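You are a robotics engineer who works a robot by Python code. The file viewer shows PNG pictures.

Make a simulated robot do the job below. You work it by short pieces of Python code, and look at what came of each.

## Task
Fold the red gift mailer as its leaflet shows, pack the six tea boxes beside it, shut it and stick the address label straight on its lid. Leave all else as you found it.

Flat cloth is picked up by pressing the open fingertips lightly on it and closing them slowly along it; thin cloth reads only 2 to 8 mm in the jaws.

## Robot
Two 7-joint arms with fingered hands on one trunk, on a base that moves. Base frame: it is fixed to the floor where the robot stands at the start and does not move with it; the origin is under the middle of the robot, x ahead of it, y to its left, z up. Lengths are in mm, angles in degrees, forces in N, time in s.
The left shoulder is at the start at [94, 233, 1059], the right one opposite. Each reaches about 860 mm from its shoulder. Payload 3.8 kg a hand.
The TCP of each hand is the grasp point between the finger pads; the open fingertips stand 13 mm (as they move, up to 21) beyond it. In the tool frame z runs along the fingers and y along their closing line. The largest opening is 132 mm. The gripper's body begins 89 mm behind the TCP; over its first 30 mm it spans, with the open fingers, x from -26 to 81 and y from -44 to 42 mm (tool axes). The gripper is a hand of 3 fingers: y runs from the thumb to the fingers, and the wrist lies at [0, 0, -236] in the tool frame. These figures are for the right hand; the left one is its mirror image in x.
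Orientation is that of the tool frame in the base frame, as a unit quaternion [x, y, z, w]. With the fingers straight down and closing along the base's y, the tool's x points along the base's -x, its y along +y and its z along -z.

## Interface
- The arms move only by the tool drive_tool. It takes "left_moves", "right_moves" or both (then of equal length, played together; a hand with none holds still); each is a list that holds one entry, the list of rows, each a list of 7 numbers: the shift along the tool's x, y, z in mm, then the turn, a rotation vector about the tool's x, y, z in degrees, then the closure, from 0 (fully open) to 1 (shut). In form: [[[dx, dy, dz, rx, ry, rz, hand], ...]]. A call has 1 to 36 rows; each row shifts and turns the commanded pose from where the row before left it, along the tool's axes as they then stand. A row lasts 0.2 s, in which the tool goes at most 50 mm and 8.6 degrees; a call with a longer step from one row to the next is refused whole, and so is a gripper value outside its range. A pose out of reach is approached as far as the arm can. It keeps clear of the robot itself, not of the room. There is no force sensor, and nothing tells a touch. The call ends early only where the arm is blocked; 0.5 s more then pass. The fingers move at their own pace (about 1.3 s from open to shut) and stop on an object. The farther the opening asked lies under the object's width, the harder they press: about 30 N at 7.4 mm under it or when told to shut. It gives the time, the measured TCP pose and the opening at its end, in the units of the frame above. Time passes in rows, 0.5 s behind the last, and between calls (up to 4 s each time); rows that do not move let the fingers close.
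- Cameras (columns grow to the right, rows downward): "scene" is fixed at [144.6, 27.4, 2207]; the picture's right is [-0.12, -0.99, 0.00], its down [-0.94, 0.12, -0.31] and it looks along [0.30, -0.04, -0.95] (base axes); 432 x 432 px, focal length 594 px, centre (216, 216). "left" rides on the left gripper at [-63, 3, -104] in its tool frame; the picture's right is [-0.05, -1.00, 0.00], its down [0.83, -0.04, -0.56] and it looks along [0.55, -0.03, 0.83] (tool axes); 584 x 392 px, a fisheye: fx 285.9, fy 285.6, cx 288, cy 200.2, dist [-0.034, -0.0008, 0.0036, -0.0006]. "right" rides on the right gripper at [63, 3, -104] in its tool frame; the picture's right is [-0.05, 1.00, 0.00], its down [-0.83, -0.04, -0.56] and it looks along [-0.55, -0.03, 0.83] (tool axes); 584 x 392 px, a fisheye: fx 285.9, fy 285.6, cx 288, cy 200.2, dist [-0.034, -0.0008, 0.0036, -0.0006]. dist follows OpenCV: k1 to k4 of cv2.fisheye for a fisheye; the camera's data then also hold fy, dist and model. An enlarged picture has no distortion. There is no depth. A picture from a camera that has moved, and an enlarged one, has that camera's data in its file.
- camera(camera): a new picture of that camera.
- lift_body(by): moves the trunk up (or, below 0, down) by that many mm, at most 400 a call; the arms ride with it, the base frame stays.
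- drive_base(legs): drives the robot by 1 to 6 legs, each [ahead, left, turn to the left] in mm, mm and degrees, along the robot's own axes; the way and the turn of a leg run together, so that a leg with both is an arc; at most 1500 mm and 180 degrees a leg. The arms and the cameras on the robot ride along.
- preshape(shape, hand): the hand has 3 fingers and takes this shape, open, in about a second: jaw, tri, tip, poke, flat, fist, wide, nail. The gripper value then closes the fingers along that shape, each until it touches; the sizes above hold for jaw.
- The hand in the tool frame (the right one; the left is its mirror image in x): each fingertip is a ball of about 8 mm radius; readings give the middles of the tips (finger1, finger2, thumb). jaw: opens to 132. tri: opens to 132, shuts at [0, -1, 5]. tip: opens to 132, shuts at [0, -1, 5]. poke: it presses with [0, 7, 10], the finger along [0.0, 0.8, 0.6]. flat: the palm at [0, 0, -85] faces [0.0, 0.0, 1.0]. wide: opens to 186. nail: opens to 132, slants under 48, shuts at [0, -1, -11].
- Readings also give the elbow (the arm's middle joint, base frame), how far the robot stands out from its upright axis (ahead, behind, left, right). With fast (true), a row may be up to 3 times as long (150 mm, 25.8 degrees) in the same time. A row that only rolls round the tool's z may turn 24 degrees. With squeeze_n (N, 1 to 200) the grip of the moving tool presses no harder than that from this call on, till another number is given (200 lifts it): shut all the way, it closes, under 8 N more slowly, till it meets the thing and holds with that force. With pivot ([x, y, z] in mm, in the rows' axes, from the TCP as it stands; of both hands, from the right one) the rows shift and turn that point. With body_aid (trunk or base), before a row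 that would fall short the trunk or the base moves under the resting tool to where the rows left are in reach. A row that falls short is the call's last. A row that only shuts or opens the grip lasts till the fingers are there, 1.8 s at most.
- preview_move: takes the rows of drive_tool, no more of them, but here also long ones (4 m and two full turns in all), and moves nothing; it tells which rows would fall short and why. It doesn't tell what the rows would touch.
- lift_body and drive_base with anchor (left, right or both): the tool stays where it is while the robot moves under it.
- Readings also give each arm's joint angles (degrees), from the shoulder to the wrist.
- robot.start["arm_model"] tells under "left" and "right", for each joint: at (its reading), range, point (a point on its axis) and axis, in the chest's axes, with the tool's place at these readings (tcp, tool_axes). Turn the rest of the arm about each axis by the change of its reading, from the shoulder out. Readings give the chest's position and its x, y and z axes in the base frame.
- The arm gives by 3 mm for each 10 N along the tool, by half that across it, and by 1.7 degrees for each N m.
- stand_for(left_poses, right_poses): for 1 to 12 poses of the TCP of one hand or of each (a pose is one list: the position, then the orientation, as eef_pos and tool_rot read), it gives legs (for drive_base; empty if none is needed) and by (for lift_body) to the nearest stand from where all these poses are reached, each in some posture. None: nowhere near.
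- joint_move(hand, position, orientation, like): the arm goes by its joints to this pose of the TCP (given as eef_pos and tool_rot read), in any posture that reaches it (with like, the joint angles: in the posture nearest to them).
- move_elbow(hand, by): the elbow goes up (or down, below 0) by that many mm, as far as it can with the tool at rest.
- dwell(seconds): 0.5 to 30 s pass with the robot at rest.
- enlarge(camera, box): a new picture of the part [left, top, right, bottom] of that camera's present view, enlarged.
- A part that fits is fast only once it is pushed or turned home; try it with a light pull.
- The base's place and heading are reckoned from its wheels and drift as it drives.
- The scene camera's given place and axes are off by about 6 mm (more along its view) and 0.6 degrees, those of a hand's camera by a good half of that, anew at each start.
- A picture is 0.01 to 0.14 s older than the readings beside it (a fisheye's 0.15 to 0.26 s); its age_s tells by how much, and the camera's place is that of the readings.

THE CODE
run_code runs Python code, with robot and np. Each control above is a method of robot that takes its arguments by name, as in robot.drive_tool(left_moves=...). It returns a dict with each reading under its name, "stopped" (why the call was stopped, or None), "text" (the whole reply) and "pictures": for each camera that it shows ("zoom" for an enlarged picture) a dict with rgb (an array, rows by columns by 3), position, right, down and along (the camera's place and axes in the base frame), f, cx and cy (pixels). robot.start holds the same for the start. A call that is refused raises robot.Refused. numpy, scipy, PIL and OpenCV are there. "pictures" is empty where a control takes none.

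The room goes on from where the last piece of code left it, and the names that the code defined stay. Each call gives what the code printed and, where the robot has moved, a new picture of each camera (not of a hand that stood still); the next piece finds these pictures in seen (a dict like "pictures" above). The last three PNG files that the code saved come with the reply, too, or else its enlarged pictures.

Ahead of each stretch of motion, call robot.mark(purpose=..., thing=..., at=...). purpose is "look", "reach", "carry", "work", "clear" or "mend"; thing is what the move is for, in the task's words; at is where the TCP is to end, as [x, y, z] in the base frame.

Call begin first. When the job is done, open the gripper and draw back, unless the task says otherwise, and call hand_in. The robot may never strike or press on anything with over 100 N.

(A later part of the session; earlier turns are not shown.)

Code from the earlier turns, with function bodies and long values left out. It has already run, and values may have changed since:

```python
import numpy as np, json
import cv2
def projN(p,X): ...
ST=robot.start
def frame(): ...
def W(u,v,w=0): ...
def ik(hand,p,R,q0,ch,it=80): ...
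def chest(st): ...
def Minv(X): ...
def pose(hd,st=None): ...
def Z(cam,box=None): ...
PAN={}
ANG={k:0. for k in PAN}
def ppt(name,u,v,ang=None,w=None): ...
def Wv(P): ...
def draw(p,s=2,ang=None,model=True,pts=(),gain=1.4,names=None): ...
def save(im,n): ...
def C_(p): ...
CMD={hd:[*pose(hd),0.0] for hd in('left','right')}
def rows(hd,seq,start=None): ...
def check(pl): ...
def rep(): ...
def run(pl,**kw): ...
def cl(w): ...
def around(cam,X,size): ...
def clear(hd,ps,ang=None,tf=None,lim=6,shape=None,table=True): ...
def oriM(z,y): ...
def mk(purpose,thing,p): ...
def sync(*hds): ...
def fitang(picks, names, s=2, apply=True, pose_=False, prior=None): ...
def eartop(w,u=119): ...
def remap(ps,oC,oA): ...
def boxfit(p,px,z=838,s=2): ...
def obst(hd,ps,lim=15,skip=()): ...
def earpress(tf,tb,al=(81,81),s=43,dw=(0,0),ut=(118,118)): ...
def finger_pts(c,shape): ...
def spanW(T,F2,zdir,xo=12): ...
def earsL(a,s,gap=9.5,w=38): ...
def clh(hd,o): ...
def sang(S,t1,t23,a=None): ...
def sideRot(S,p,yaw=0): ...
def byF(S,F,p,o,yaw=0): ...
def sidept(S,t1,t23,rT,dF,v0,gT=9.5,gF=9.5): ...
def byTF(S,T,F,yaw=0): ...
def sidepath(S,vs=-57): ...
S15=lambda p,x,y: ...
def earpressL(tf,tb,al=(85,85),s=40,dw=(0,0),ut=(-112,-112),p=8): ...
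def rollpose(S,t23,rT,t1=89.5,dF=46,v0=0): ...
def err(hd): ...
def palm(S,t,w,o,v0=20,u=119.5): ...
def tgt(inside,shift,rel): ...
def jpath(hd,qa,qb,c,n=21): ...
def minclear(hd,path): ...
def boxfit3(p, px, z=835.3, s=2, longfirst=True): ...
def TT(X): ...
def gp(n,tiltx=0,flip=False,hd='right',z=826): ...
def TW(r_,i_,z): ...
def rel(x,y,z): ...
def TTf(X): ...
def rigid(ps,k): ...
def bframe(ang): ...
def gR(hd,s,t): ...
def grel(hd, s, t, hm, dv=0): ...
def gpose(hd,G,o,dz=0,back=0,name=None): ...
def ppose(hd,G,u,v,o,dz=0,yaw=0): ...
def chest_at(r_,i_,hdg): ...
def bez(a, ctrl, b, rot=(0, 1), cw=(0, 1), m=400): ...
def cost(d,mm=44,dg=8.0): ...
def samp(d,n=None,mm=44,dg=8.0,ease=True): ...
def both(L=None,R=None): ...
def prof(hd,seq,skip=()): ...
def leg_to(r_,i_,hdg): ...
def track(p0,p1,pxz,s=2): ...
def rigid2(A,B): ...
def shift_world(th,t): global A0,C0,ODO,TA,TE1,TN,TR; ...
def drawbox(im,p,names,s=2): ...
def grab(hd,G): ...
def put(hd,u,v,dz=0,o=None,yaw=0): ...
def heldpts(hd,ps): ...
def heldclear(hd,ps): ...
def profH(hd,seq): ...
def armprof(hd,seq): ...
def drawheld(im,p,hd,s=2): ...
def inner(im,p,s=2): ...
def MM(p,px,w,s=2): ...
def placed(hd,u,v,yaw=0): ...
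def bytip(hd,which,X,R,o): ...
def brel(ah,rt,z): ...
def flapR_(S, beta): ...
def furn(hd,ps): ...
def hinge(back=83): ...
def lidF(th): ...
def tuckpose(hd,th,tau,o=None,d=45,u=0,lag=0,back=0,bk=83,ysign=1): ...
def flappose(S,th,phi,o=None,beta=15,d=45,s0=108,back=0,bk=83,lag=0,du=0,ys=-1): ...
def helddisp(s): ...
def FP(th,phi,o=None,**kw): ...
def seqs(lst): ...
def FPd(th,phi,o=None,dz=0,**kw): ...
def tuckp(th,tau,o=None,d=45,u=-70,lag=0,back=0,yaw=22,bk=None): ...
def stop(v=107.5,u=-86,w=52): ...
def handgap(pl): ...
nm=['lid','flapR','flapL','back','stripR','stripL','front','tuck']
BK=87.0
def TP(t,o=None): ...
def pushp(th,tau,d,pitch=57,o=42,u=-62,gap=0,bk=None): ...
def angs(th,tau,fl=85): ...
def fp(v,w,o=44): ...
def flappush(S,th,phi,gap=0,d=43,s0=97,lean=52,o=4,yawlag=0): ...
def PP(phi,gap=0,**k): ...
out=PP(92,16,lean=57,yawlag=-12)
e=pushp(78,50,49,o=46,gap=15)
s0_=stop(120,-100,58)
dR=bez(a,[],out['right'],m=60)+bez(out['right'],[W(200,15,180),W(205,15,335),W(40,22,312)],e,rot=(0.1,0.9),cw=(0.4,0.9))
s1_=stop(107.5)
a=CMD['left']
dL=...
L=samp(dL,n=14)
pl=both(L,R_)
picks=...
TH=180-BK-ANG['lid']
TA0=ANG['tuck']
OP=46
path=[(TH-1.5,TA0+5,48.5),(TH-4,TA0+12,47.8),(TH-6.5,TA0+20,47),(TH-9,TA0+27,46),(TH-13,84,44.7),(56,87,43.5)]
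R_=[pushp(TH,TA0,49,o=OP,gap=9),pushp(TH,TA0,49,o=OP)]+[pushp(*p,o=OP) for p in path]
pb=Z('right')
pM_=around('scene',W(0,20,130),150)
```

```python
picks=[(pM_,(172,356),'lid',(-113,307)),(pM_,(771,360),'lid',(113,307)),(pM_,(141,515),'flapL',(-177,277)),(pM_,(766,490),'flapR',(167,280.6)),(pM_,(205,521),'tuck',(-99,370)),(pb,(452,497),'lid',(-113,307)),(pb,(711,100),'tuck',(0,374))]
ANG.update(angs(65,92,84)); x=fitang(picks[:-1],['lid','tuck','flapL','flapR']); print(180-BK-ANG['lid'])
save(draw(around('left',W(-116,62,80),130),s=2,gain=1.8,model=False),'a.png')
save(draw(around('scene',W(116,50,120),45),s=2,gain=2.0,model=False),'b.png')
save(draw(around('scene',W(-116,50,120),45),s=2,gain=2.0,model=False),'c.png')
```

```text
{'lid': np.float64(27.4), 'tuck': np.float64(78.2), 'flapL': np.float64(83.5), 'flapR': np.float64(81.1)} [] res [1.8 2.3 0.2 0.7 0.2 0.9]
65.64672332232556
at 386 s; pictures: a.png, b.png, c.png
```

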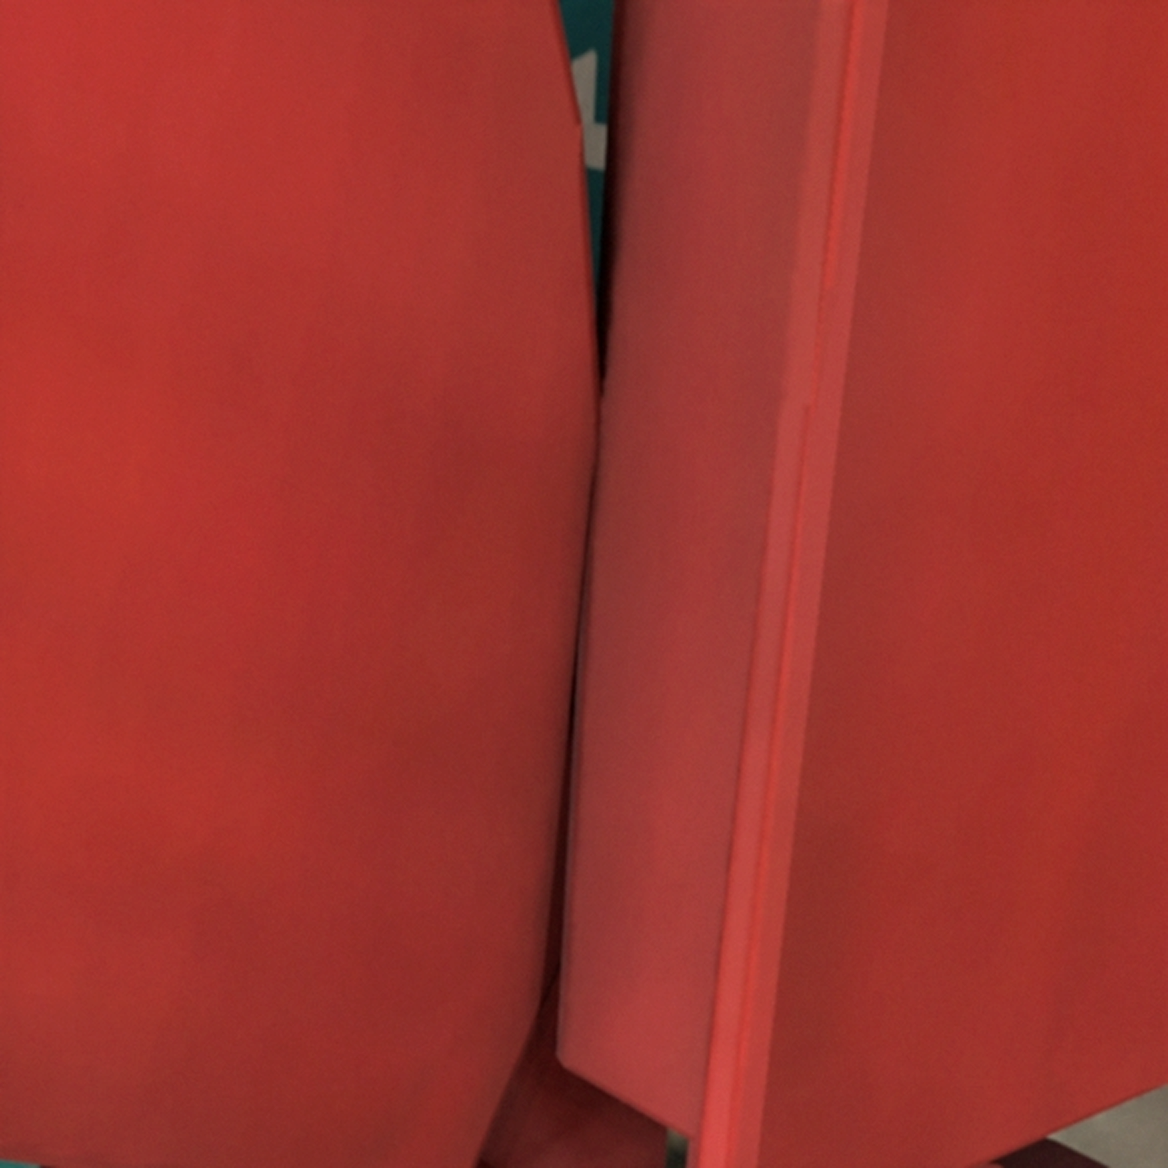

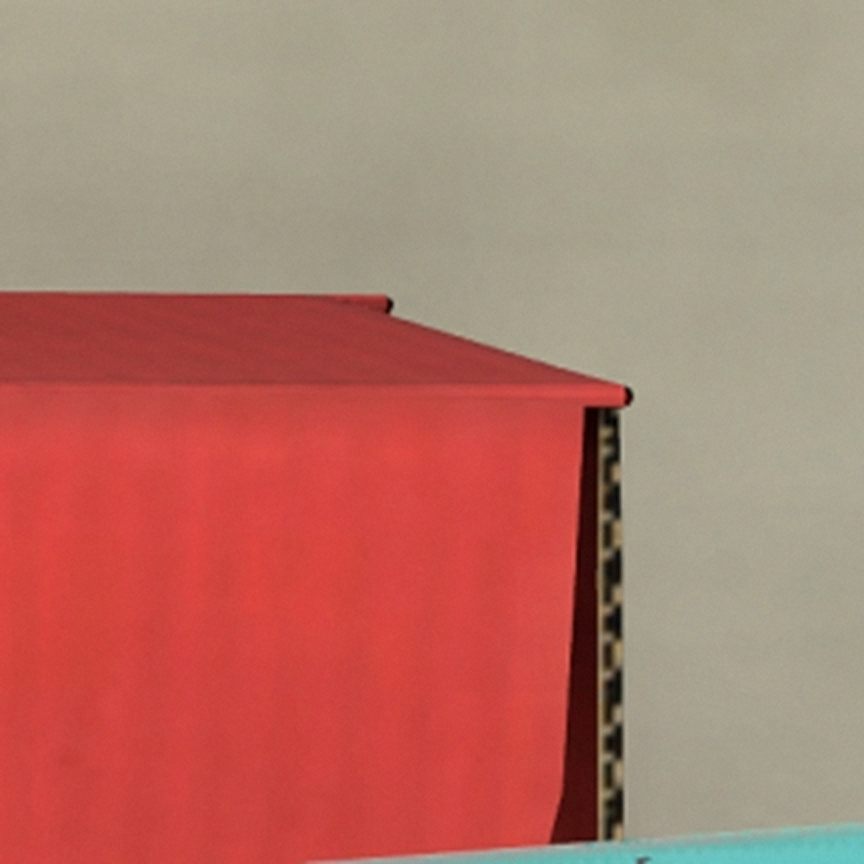

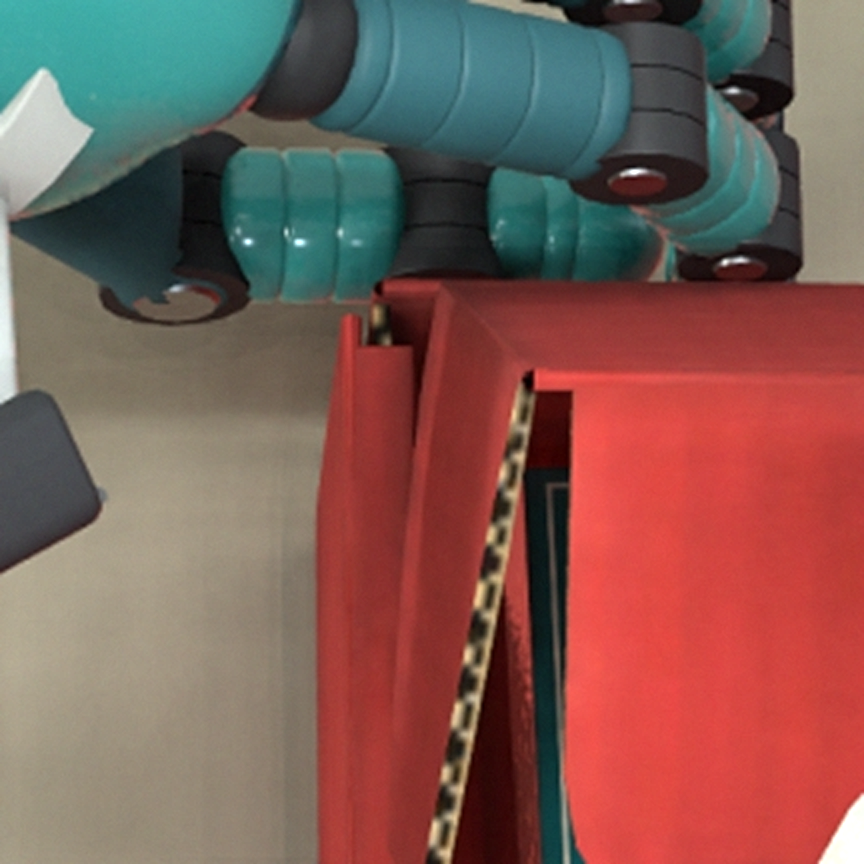

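```python
zr_=around('scene',W(116,50,120),45); zl_=around('scene',W(-116,50,120),45)
def edge_dir(p,y0,y1,xr):
    im=p['rgb'].astype(float); g=im[...,1]; pts=[]
    for y in range(y0,y1,2):
        a,b=xr(y); row=im[y,a:b]; sc_=np.clip(row[:,1]/(row[:,0]+20)-0.55,0,None)*(row[:,2]<0.85*row[:,1]+8)*(row[:,0]>=row[:,1])
        if sc_.sum()>0.05: pts.append((y,a+(sc_*np.arange(b-a)).sum()/sc_.sum()))
    pts=np.array(pts); return np.polyfit(pts[:,0],pts[:,1],1),len(pts)
print(edge_dir(zr_,210,415,lambda y:(296,311)), edge_dir(zl_,195,428,lambda y:(int(261-(y-190)*0.176)-9,int(261-(y-190)*0.176)+9)))
for phi in(78,81,84,87,90):
    an=angs(65.6,80,phi); o=[]
    for p_,pan,sg in((zr_,'flapR',1),(zl_,'flapL',-1)):
        P=projN(C_(p_),Wv([ppt(pan,sg*113,300,an),ppt(pan,sg*170,279.5,an)])); o.append(round((P[1,0]-P[0,0])/(P[1,1]-P[0,1]),3))
    print(phi,o)
print(clear('right',tuple(pose('right'))+(cl(46),),angs(65.6,78),lim=8), clear('right',tuple(pose('right'))+(cl(46),),angs(65.6,86),lim=8))
print(ppt('tuck',0,307,angs(65.6,80)),[ppt('tuck',0,374,angs(65.6,t)).round() for t in(78,86,93)])
```

```text
(array([-1.99183933e-02,  3.10218229e+02]), 103) (array([-1.83395649e-01,  2.99331712e+02]), 117)
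78 [np.float64(0.093), np.float64(-0.255)]
81 [np.float64(0.039), np.float64(-0.2)]
84 [np.float64(-0.014), np.float64(-0.146)]
87 [np.float64(-0.068), np.float64(-0.092)]
90 [np.float64(-0.121), np.float64(-0.038)]
{'lid/thtip': 6.8, 'tuck/f1tip': 2.5, 'tuck/f1l0': 0.6, 'tuck/f2tip': 2.4, 'tuck/f2l0': 0.6, 'tuck/thtip': 2.2, 'tuck/thl0': 7.2} {'lid/thtip': 6.8, 'tuck/f1tip': -5.3, 'tuck/f1l0': -1.6, 'tuck/f2tip': -5.3, 'tuck/f2l0': -1.6, 'tuck/thtip': 3.7}
[  0.          20.20244261 214.1452398 ] [array([  0., -45., 200.]), array([  0., -43., 191.]), array([  0., -39., 183.])]
at 386 s; pictures: 805_zoom.png, 807_zoom.png
```

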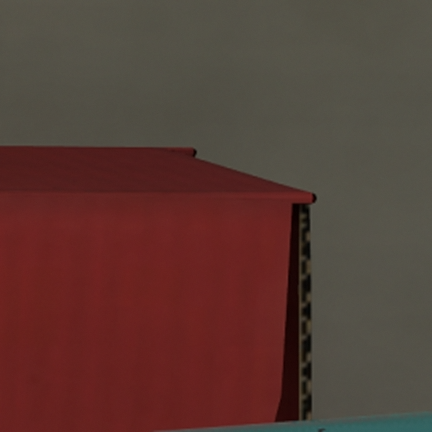

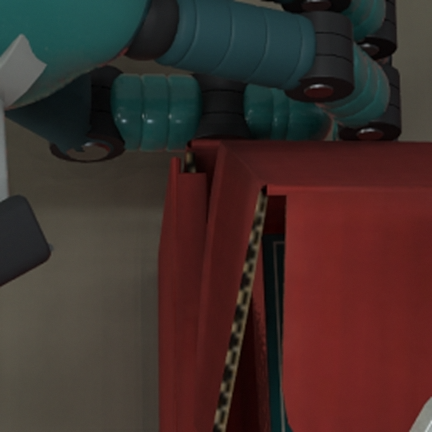

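```python
def corner(th,tau,d=39,a=11,gf=0,gt=0,u=-58,bk=None):
    n,s=lidF(th); t=lambda x: s*np.cos(np.radians(x))+n*np.sin(np.radians(x)); K=hinge(BK if bk is None else bk)+s*154+[u,0,0]
    Fg=K+t(tau)*d-t(tau+90)*(9.3+gf); T=K-s*a-n*(9.3+gt)
    y=Fg-T; o=np.linalg.norm(y)-15.5; y/=np.linalg.norm(y); z=np.cross([1.,0,0],y)
    return bytip('right','f',Wv(Fg),frame()@oriM(z,y),o)
def pitch_of(s): z=frame().T@s[1][:,2]; return round(np.degrees(np.arctan2(-z[2],z[1])))
q_=ST['right_joint angles']
for th,tau,d_,a_,gt in[(71,75,40,-4,6),(68,84,39,6,3),(63,87,39,10,0),(55,89,38.5,11,0),(45,92,38,12,0),(36,95,38,13,0),(29,98,37.5,14,0),(22,98,37,14,0),(19,96,37,14,0)]:
    s=corner(th,tau,d_,a_,gt=gt); q_,e_,m,pts=ik('right',s[0],s[1],q_,chest(ST),it=60)
    print(th,tau,Minv(s[0]).round(),pitch_of(s),round((1-s[2])*132),q_.round().astype(int).tolist(),round(e_),round(np.linalg.norm(pts[5]-pts[1])),{k:v for k,v in clear('right',s,angs(th,tau,89),lim=6).items() if 'f2' not in k})
```

```text
71 75 [-58.  20. 233.] 88 38 [142, 23, -78, 50, 107, -102, -122] 0 587 {'tuck/f1tip': -0.2, 'tuck/f1l0': 4.7}
68 84 [-58.  13. 221.] 89 38 [143, 24, -82, 53, 111, -100, -121] 0 582 {'lid/thtip': 4.2, 'tuck/f1tip': -0.1, 'tuck/f1l0': 5.4, 'tuck/thtip': 5.1}
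63 87 [-58.   0. 211.] 87 37 [142, 28, -82, 62, 110, -97, -115] 0 562 {'lid/thtip': 1.3, 'lid/thl0': 5.1, 'tuck/f1tip': -0.0, 'tuck/f1l0': 5.6, 'tuck/thtip': 4.7}
55 89 [-58. -17. 197.] 79 37 [142, 32, -81, 79, 103, -91, -104] 0 517 {'lid/thtip': 1.3, 'lid/thl0': 5.2, 'tuck/f1tip': -0.1, 'tuck/f1l0': 5.6, 'tuck/thtip': 5.4}
45 92 [-58. -36. 176.] 68 36 [141, 35, -82, 95, 92, -87, -90] 0 461 {'lid/thtip': 1.4, 'lid/thl0': 5.2, 'tuck/f1tip': -0.1, 'tuck/f1l0': 5.6}
36 95 [-58. -49. 155.] 58 36 [141, 35, -84, 107, 80, -87, -77] 0 416 {'lid/thtip': 1.4, 'lid/thl0': 5.2, 'tuck/f1tip': -0.2, 'tuck/f1l0': 5.5}
29 98 [-58. -57. 138.] 50 36 [141, 33, -88, 114, 71, -88, -67] 0 388 {'lid/thtip': 1.5, 'lid/thl0': 5.1, 'tuck/f1tip': -0.2, 'tuck/f1l0': 5.5}
22 98 [-58. -64. 120.] 43 35 [141, 30, -92, 119, 63, -90, -59] 0 368 {'lid/thtip': 1.5, 'lid/thl0': 5.2, 'tuck/f1tip': -0.3, 'tuck/f1l0': 5.4}
19 96 [-58. -66. 113.] 41 35 [141, 28, -94, 120, 61, -91, -56] 0 364 {'lid/thtip': 1.5, 'lid/thl0': 5.3, 'tuck/f1tip': -0.3, 'tuck/f1l0': 5.4}
at 386 s; pictures: none, as the robot has not moved
```

```python
sync('right'); a=CMD['right']
e=pushp(73,54,43,pitch=82,o=40,u=-58,gap=15)
m1=(a[0]+frame()@[0,-14,22],a[1],a[2])
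R_=samp(bez(a,[a[0]+frame()@[0,-16,2]],m1,m=60)+bez(m1,[m1[0]+frame()@[0,0,50],e[0]+frame()@[0,-22,14]],e,rot=(0.1,1)),n=7)
for an in((65.6,78),(72,58),(75,50)): print([round(min(list(clear('right',s,angs(*an),lim=40).values())+[40])) for s in R_])
check(both(R=R_))
mk('mend','front tuck and lid of the mailer',e[0])
r=run(both(R=R_),squeeze_n=30)
pb=Z('right'); ANG.update(angs(73,54,83))
save(draw(pb,s=2,gain=1.6,names=nm),'b.png')
pM_=around('scene',W(0,20,130),150); save(draw(pM_,s=2,gain=1.6,names=nm),'c.png')
```

```text
[4, 17, 34, 40, 40, 40, 36]
[-9, 16, 15, 12, 17, 20, 19]
[-10, 1, 17, 13, 2, 5, 6]
right 7 rows; ik err 0.0 margin 14 q [ 147.   23.  -81.   48.  107. -101. -124.] elbow [ 169. -175.  413.]
every row is in reach
right fingertips at the last pose, as now bent (base frame): [[577.0, -192.0, 1056.0], [585.0, -169.0, 1057.0], [643.0, -188.0, 1066.0]]
t 388.2
left M [-85.6 107.   51.7] err [ 0.4 -0.5 -0.3] rot [0.2 0.  0.1] w 5.5 q [104.  60. -77.  66. 141. -62. -76.]
   tips [[-74.0, 94.9, 56.9], [-75.7, 119.9, 55.9], [-89.2, 106.4, 40.3]] tool [[-12.1, 11.5, 5.5], [12.9, 9.6, 4.9], [-0.6, -11.0, 4.6]]
right M [-58.8  32.  266.2] err [-0.8 -0.5 -0.9] rot [-0.  -0.2  0.1] w 40.5 q [ 141.   22.  -66.   48.   93. -107. -123.]
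   tips [[-45.6, 5.0, 257.7], [-70.5, 5.4, 257.5], [-59.5, 62.7, 266.7]] tool [[13.1, 27.9, 4.7], [-11.8, 27.5, 4.9], [-0.6, -30.5, 3.8]]
at 388 s; pictures: scene, right, b.png, c.png
```

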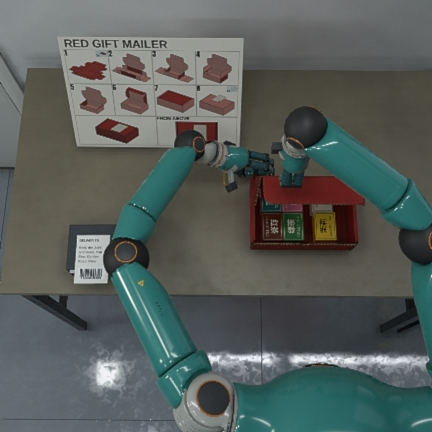

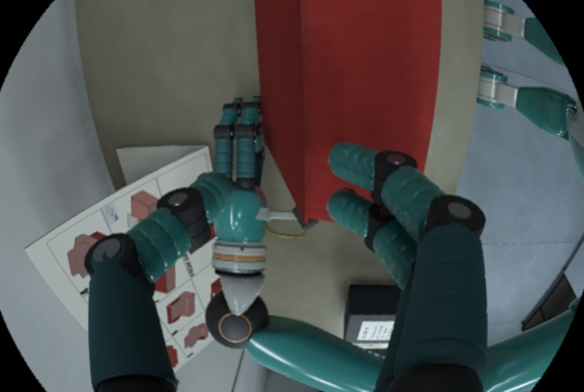

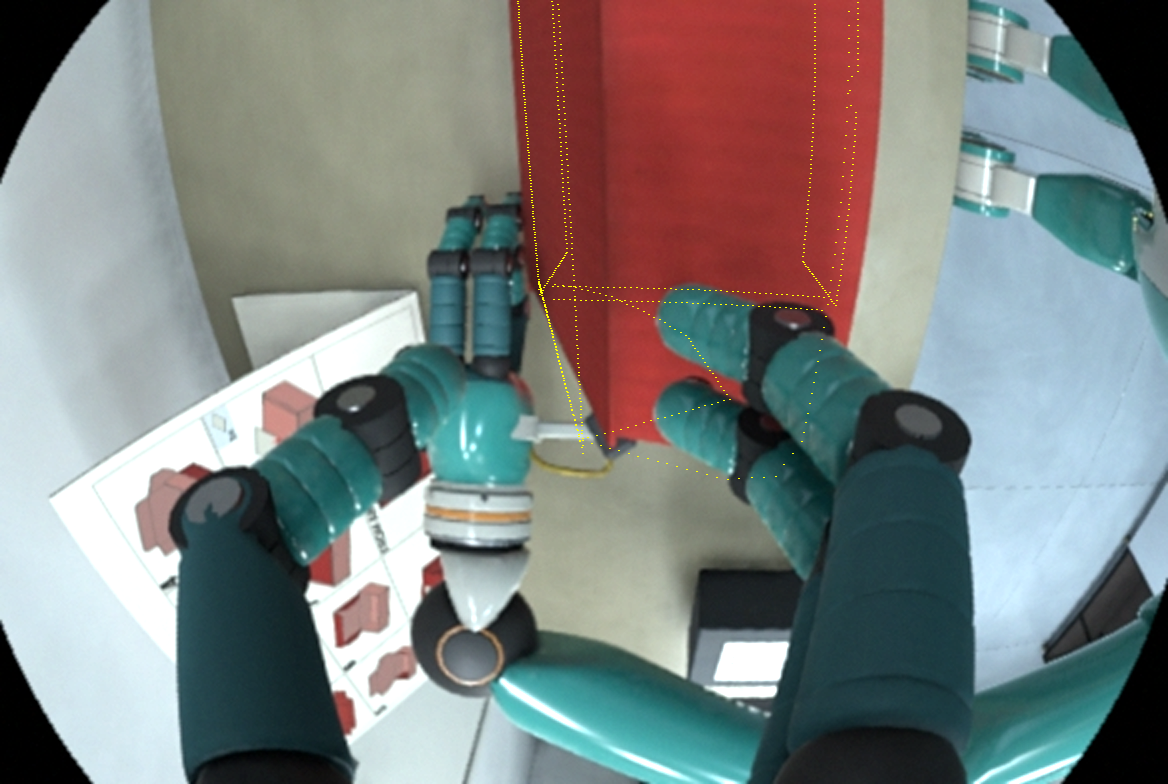

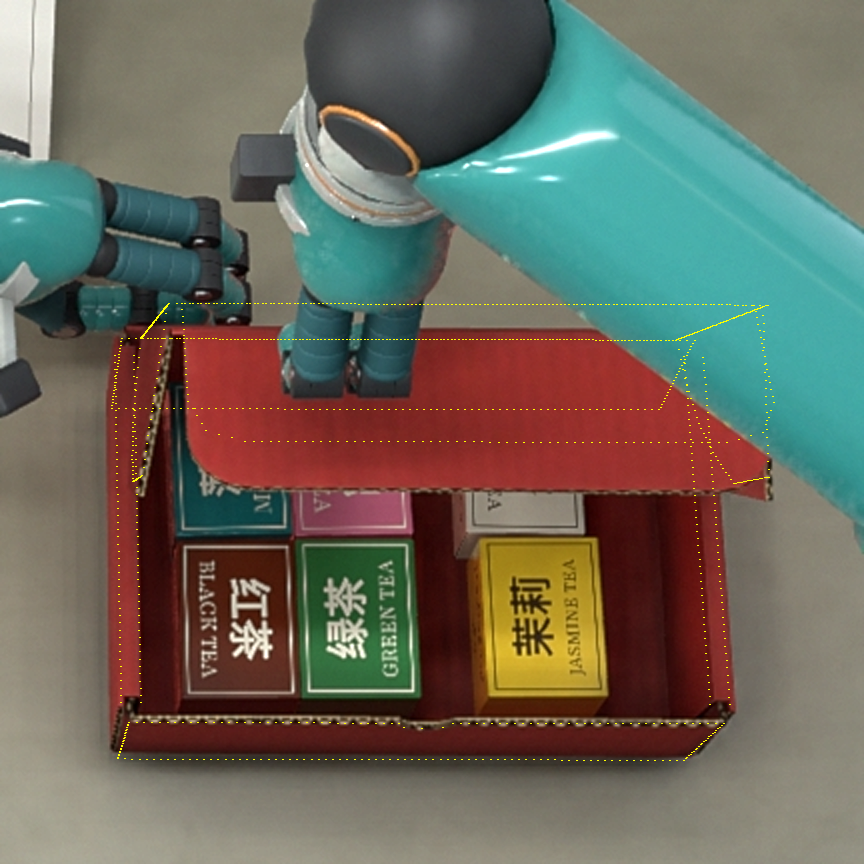

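```python
picks=[(pM_,(172,331),'lid',(-113,307)),(pM_,(141,494),'flapL',(-177,277)),(pM_,(769,497),'flapR',(177,277)),(pM_,(240,486),'tuck',(-88,374)),(pM_,(735,493),'tuck',(88,374)),(pb,(610,452),'lid',(-113,307))]
x=fitang(picks,['lid','tuck','flapL','flapR']); TH=180-BK-ANG['lid']; TA0=ANG['tuck']; print(TH,TA0)
sync('right')
c0=pushp(TH,TA0,41,pitch=83,o=39,u=-58); c1=pushp(TH,TA0,41,pitch=83,o=39,u=-58,gap=10)
path=[(TH-1,TA0+9,40.5,-6,9),(TH-2,TA0+17,40,0,5),(TH-3.5,84,39.5,7,2),(TH-6,86,39,10,0),(60,87,39,10,-0.5),(57,88,38.7,10,-0.5)]
R_=[c1,c0]+[corner(p[0],p[1],p[2],p[3],gt=p[4]) for p in path]
print([(pitch_of(s),round((1-s[2])*132)) for s in R_],max(np.linalg.norm(x[3:6]) for x in rows('right',R_)))
mk('work','front tuck and lid of the mailer',corner(22,98)[0])
r=run(both(R=R_),squeeze_n=30)
pb=Z('right'); ANG.update(angs(57,88,86))
save(draw(around('left',W(-116,62,80),130),s=2,gain=1.8,model=False),'a.png'); save(draw(pb,s=2,gain=1.6,names=nm),'b.png')
pM_=around('scene',W(0,20,130),150); save(draw(pM_,s=2,gain=1.6,names=nm),'c.png')
```

```text
{'lid': np.float64(23.9), 'tuck': np.float64(59.4), 'flapL': np.float64(83.1), 'flapR': np.float64(81.4)} [] res [1.7 1.1 0.2 0.6 5.9 1.8]
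69.12005692162722 59.40864093588256
[(83, 39), (83, 39), (87, 40), (87, 39), (88, 38), (88, 37), (84, 36), (81, 36)] 3.653998353313475
t 390.3
left M [-86.2 106.7  51.8] err [-0.2 -0.8 -0.2] rot [0.2 0.  0.1] w 5.5 q [105.  60. -77.  66. 141. -62. -76.]
   tips [[-74.6, 94.6, 57.0], [-76.3, 119.6, 56.0], [-89.7, 106.1, 40.4]] tool [[-12.1, 11.5, 5.5], [12.9, 9.6, 4.9], [-0.6, -11.0, 4.6]]
right M [-58.5 -10.6 205.2] err [-0.5  3.1  4.5] rot [ 0.4  0.1 -0.4] w 39.5 q [ 134.   29.  -67.   75.   94. -102. -105.]
   tips [[-47.0, -33.1, 197.6], [-70.5, -32.6, 198.0], [-58.8, 20.1, 206.6]] tool [[11.7, 23.4, 3.7], [-11.8, 23.0, 3.4], [-0.6, -30.5, 3.8]]
at 391 s; pictures: scene, right, a.png, b.png, c.png
```

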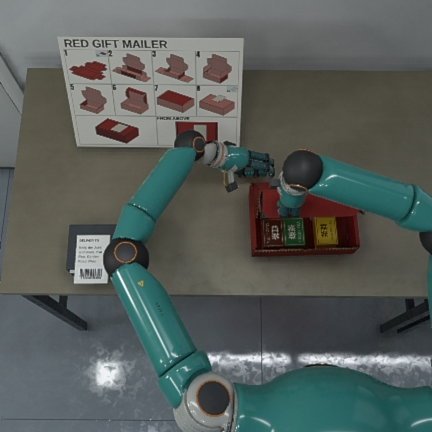

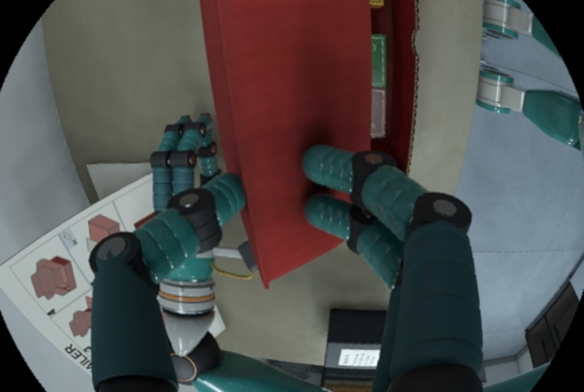

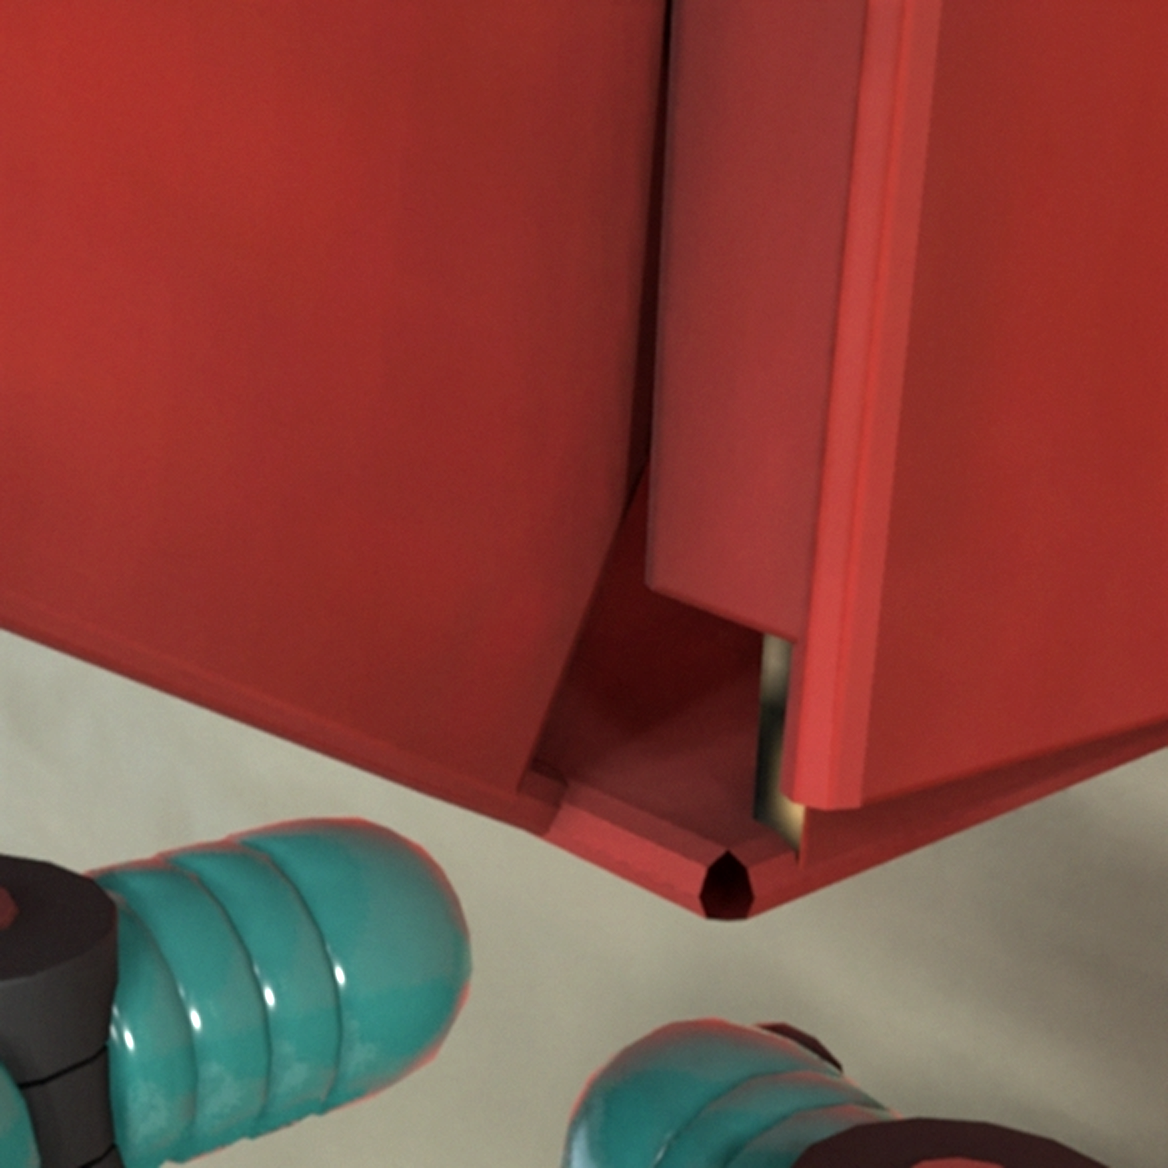

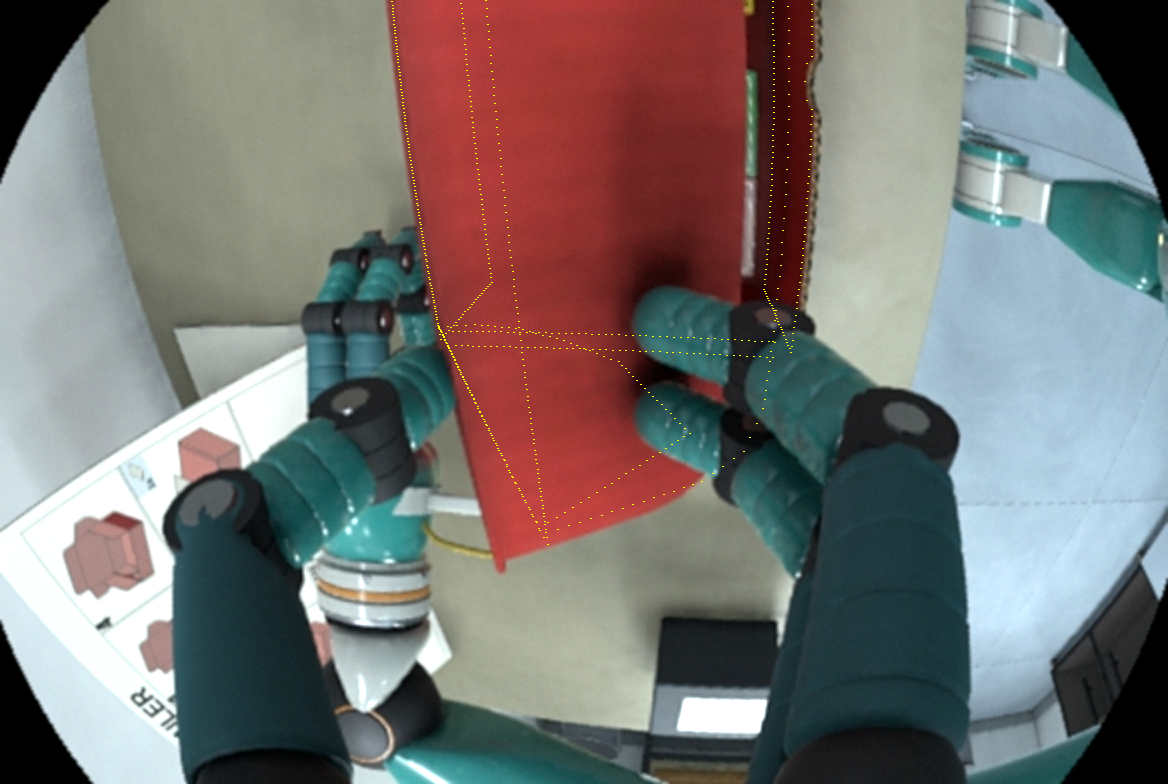

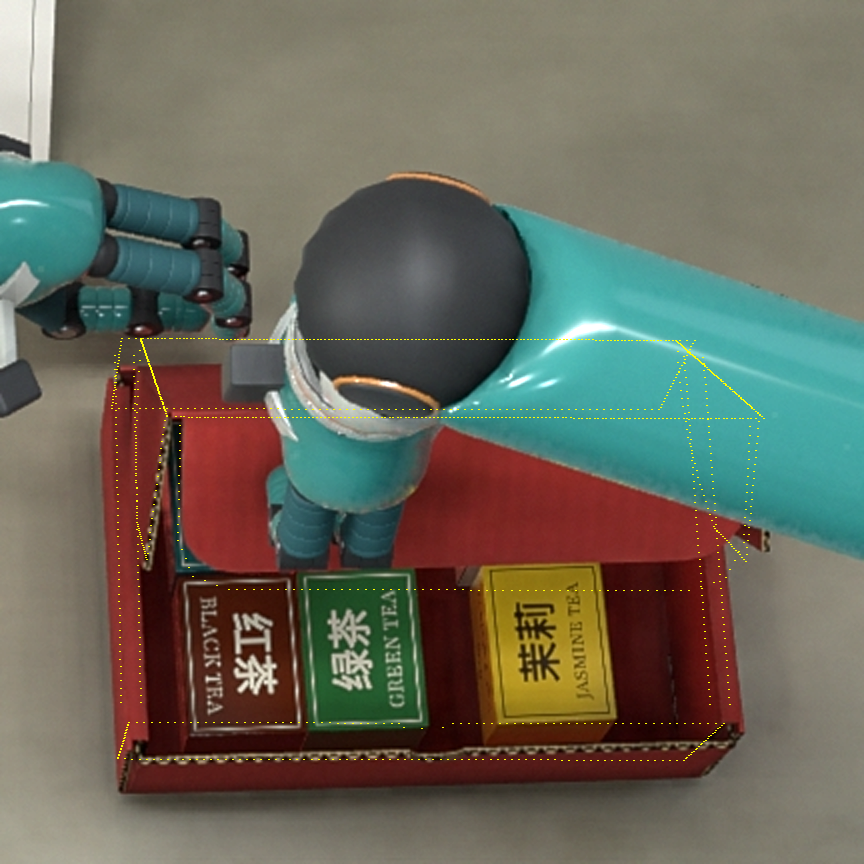

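```python
import inspect
ps={c:robot.camera(camera=c)['pictures'][c] for c in('scene','left','right')}
from PIL import Image
for c in ps:
    im=cv2.resize(ps[c]['rgb'],None,fx=2,fy=2,interpolation=cv2.INTER_CUBIC)
    Image.fromarray(im).save(f'{c}.png')
rep()
```

```text
left M [-86.2 106.7  51.8] err [-0.2 -0.8 -0.2] rot [0.2 0.  0.1] w 5.5 q [105.  60. -77.  66. 141. -62. -76.]
   tips [[-74.6, 94.6, 57.0], [-76.3, 119.6, 56.0], [-89.7, 106.1, 40.4]] tool [[-12.1, 11.5, 5.5], [12.9, 9.6, 4.9], [-0.6, -11.0, 4.6]]
right M [-58.5 -10.6 205.2] err [-0.5  3.1  4.5] rot [ 0.4  0.1 -0.4] w 39.5 q [ 134.   29.  -67.   75.   94. -102. -105.]
   tips [[-47.0, -33.1, 197.6], [-70.5, -32.6, 198.0], [-58.8, 20.1, 206.6]] tool [[11.7, 23.4, 3.7], [-11.8, 23.0, 3.4], [-0.6, -30.5, 3.8]]
at 391 s; pictures: scene.png, left.png, right.png
```

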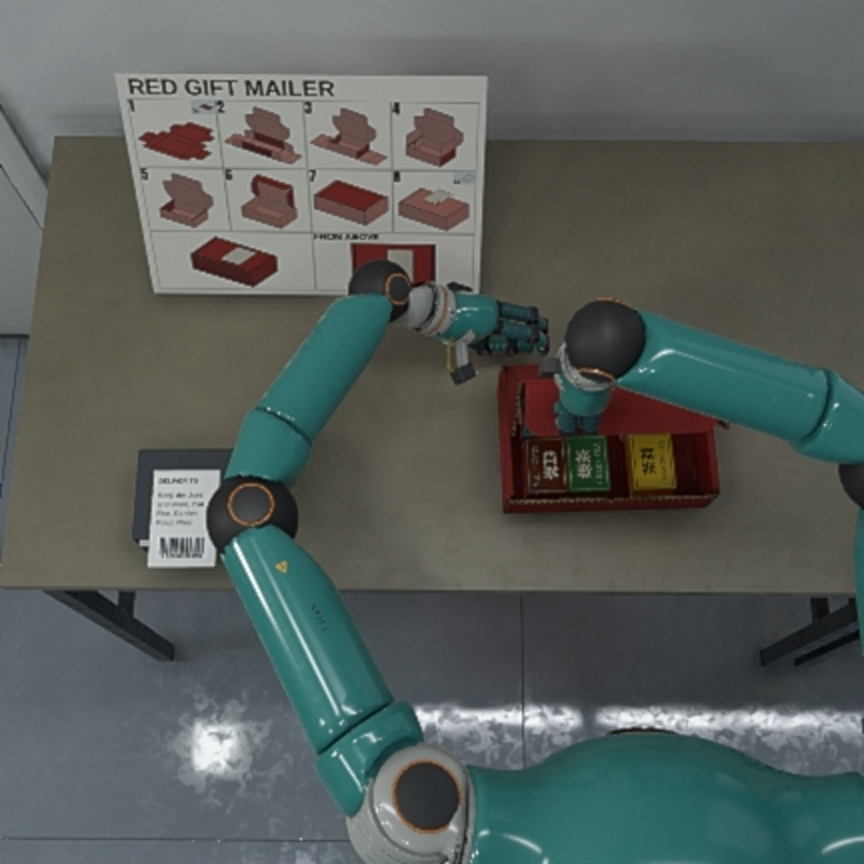

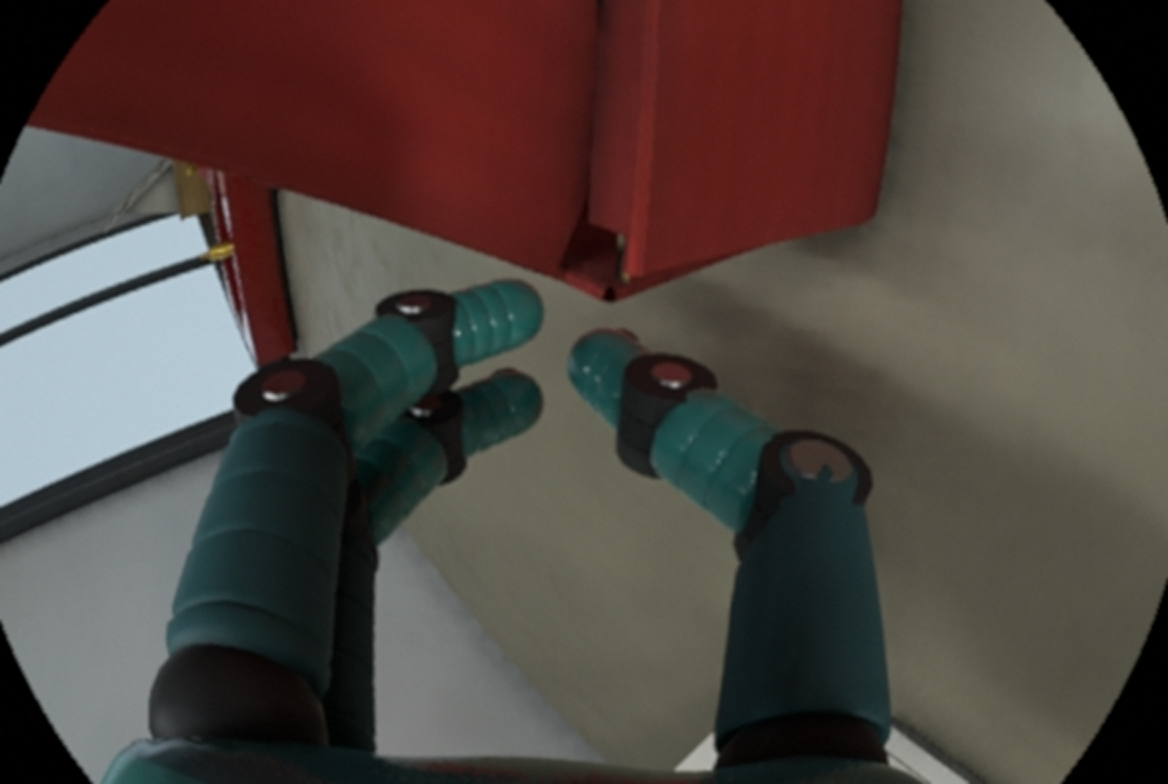

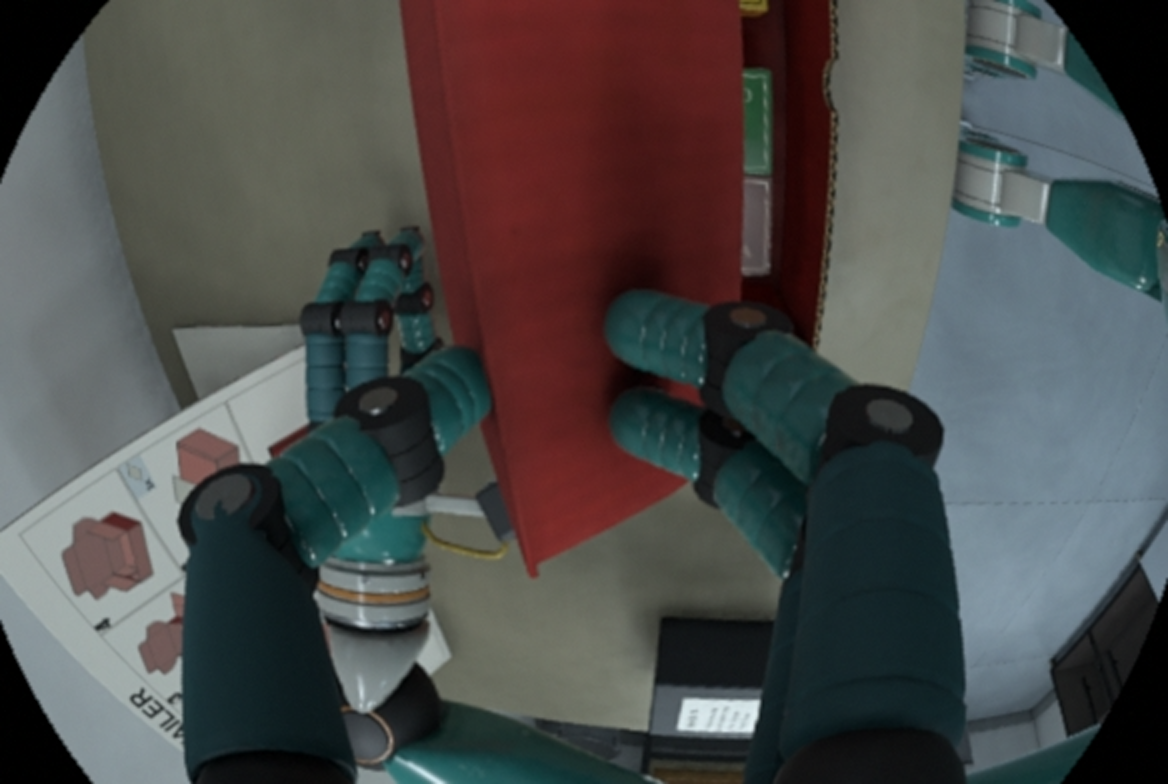

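```python
pb=Z('scene',[240,160,380,300]); 
save(draw(pb,model=False,gain=1.8),'a.png')
pr=Z('scene',[325,190,375,240]); save(draw(pr,model=False,gain=2.2),'b.png')
pl_=Z('left',[240,0,400,160]); save(draw(pl_,model=False,gain=1.8),'c.png')
print(pb['rgb'].shape, PAN)
```

```text
(432, 432, 3) {'base': (None, None, None, [(-124, -80), (124, -80), (124, 80), (-124, 80)]), 'front': ('base', (0, -80), (-1, 0), [(-121, -80), (121, -80), (121, -153), (11, -153), (8, -145), (0, -142), (-8, -145), (-11, -153), (-121, -153)]), 'back': ('base', (0, 80), (1, 0), [(-121, 80), (121, 80), (121, 153), (-121, 153)]), 'lid': ('back', (0, 153), (1, 0), [(-113, 153), (113, 153), (113, 307), (-113, 307)]), 'tuck': ('lid', (0, 307), (1, 0), [(-108, 307), (108, 307), (108, 355), (102, 369), (88, 374), (-88, 374), (-102, 369), (-108, 355)]), 'earFR': ('front', (121, 0), (0, -1), [(121, -82), (196, -82), (196, -134), (172, -147), (121, -150)]), 'earBR': ('back', (121, 0), (0, -1), [(121, 82), (196, 82), (196, 134), (172, 147), (121, 150)]), 'flapR': ('lid', (113, 0), (0, -1), [(113, 155), (130, 160), (150, 175), (165, 197), (177, 221), (177, 277), (113, 300)]), 'sideR': ('base', (124, 0), (0, -1), [(124, -80), (197.5, -80), (197.5, 80), (124, 80)]), 'stripR': ('sideR', (197.5, 0), (0, -1), [(197.5, -76), (205.5, -76), (205.5, 76), (197.5, 76)]), 'innerR': ('stripR', (205.5, 0), (0, -1), [(205.5, -76), (275, -73.5), (275, -56), (279, -55), (279, -28), (275, -27), (275, 27), (279, 28), (279, 55), (275, 56), (275, 73.5), (205.5, 76)]), 'earFL': ('front', (-121, 0), (0, 1), [(-121, -82), (-196, -82), (-196, -134), (-172, -147), (-121, -150)]), 'earBL': ('back', (-121, 0), (0, 1), [(-121, 82), (-196, 82), (-196, 134), (-172, 147), (-121, 150)]), 'flapL': ('lid', (-113, 0), (0, 1), [(-113, 155), (-130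, 160), (-150, 175), (-165, 197), (-177, 221), (-177, 277), (-113, 300)]), 'sideL': ('base', (-124, 0), (0, 1), [(-124, -80), (-197.5, -80), (-197.5, 80), (-124, 80)]), 'stripL': ('sideL', (-197.5, 0), (0, 1), [(-197.5, -76), (-205.5, -76), (-205.5, 76), (-197.5, 76)]), 'innerL': ('stripL', (-205.5, 0), (0, 1), [(-205.5, -76), (-275, -73.5), (-275, -56), (-279, -55), (-279, -28), (-275, -27), (-275, 27), (-279, 28), (-279, 55), (-275, 56), (-275, 73.5), (-205.5, 76)])}
at 391 s; pictures: a.png, b.png, c.png
```

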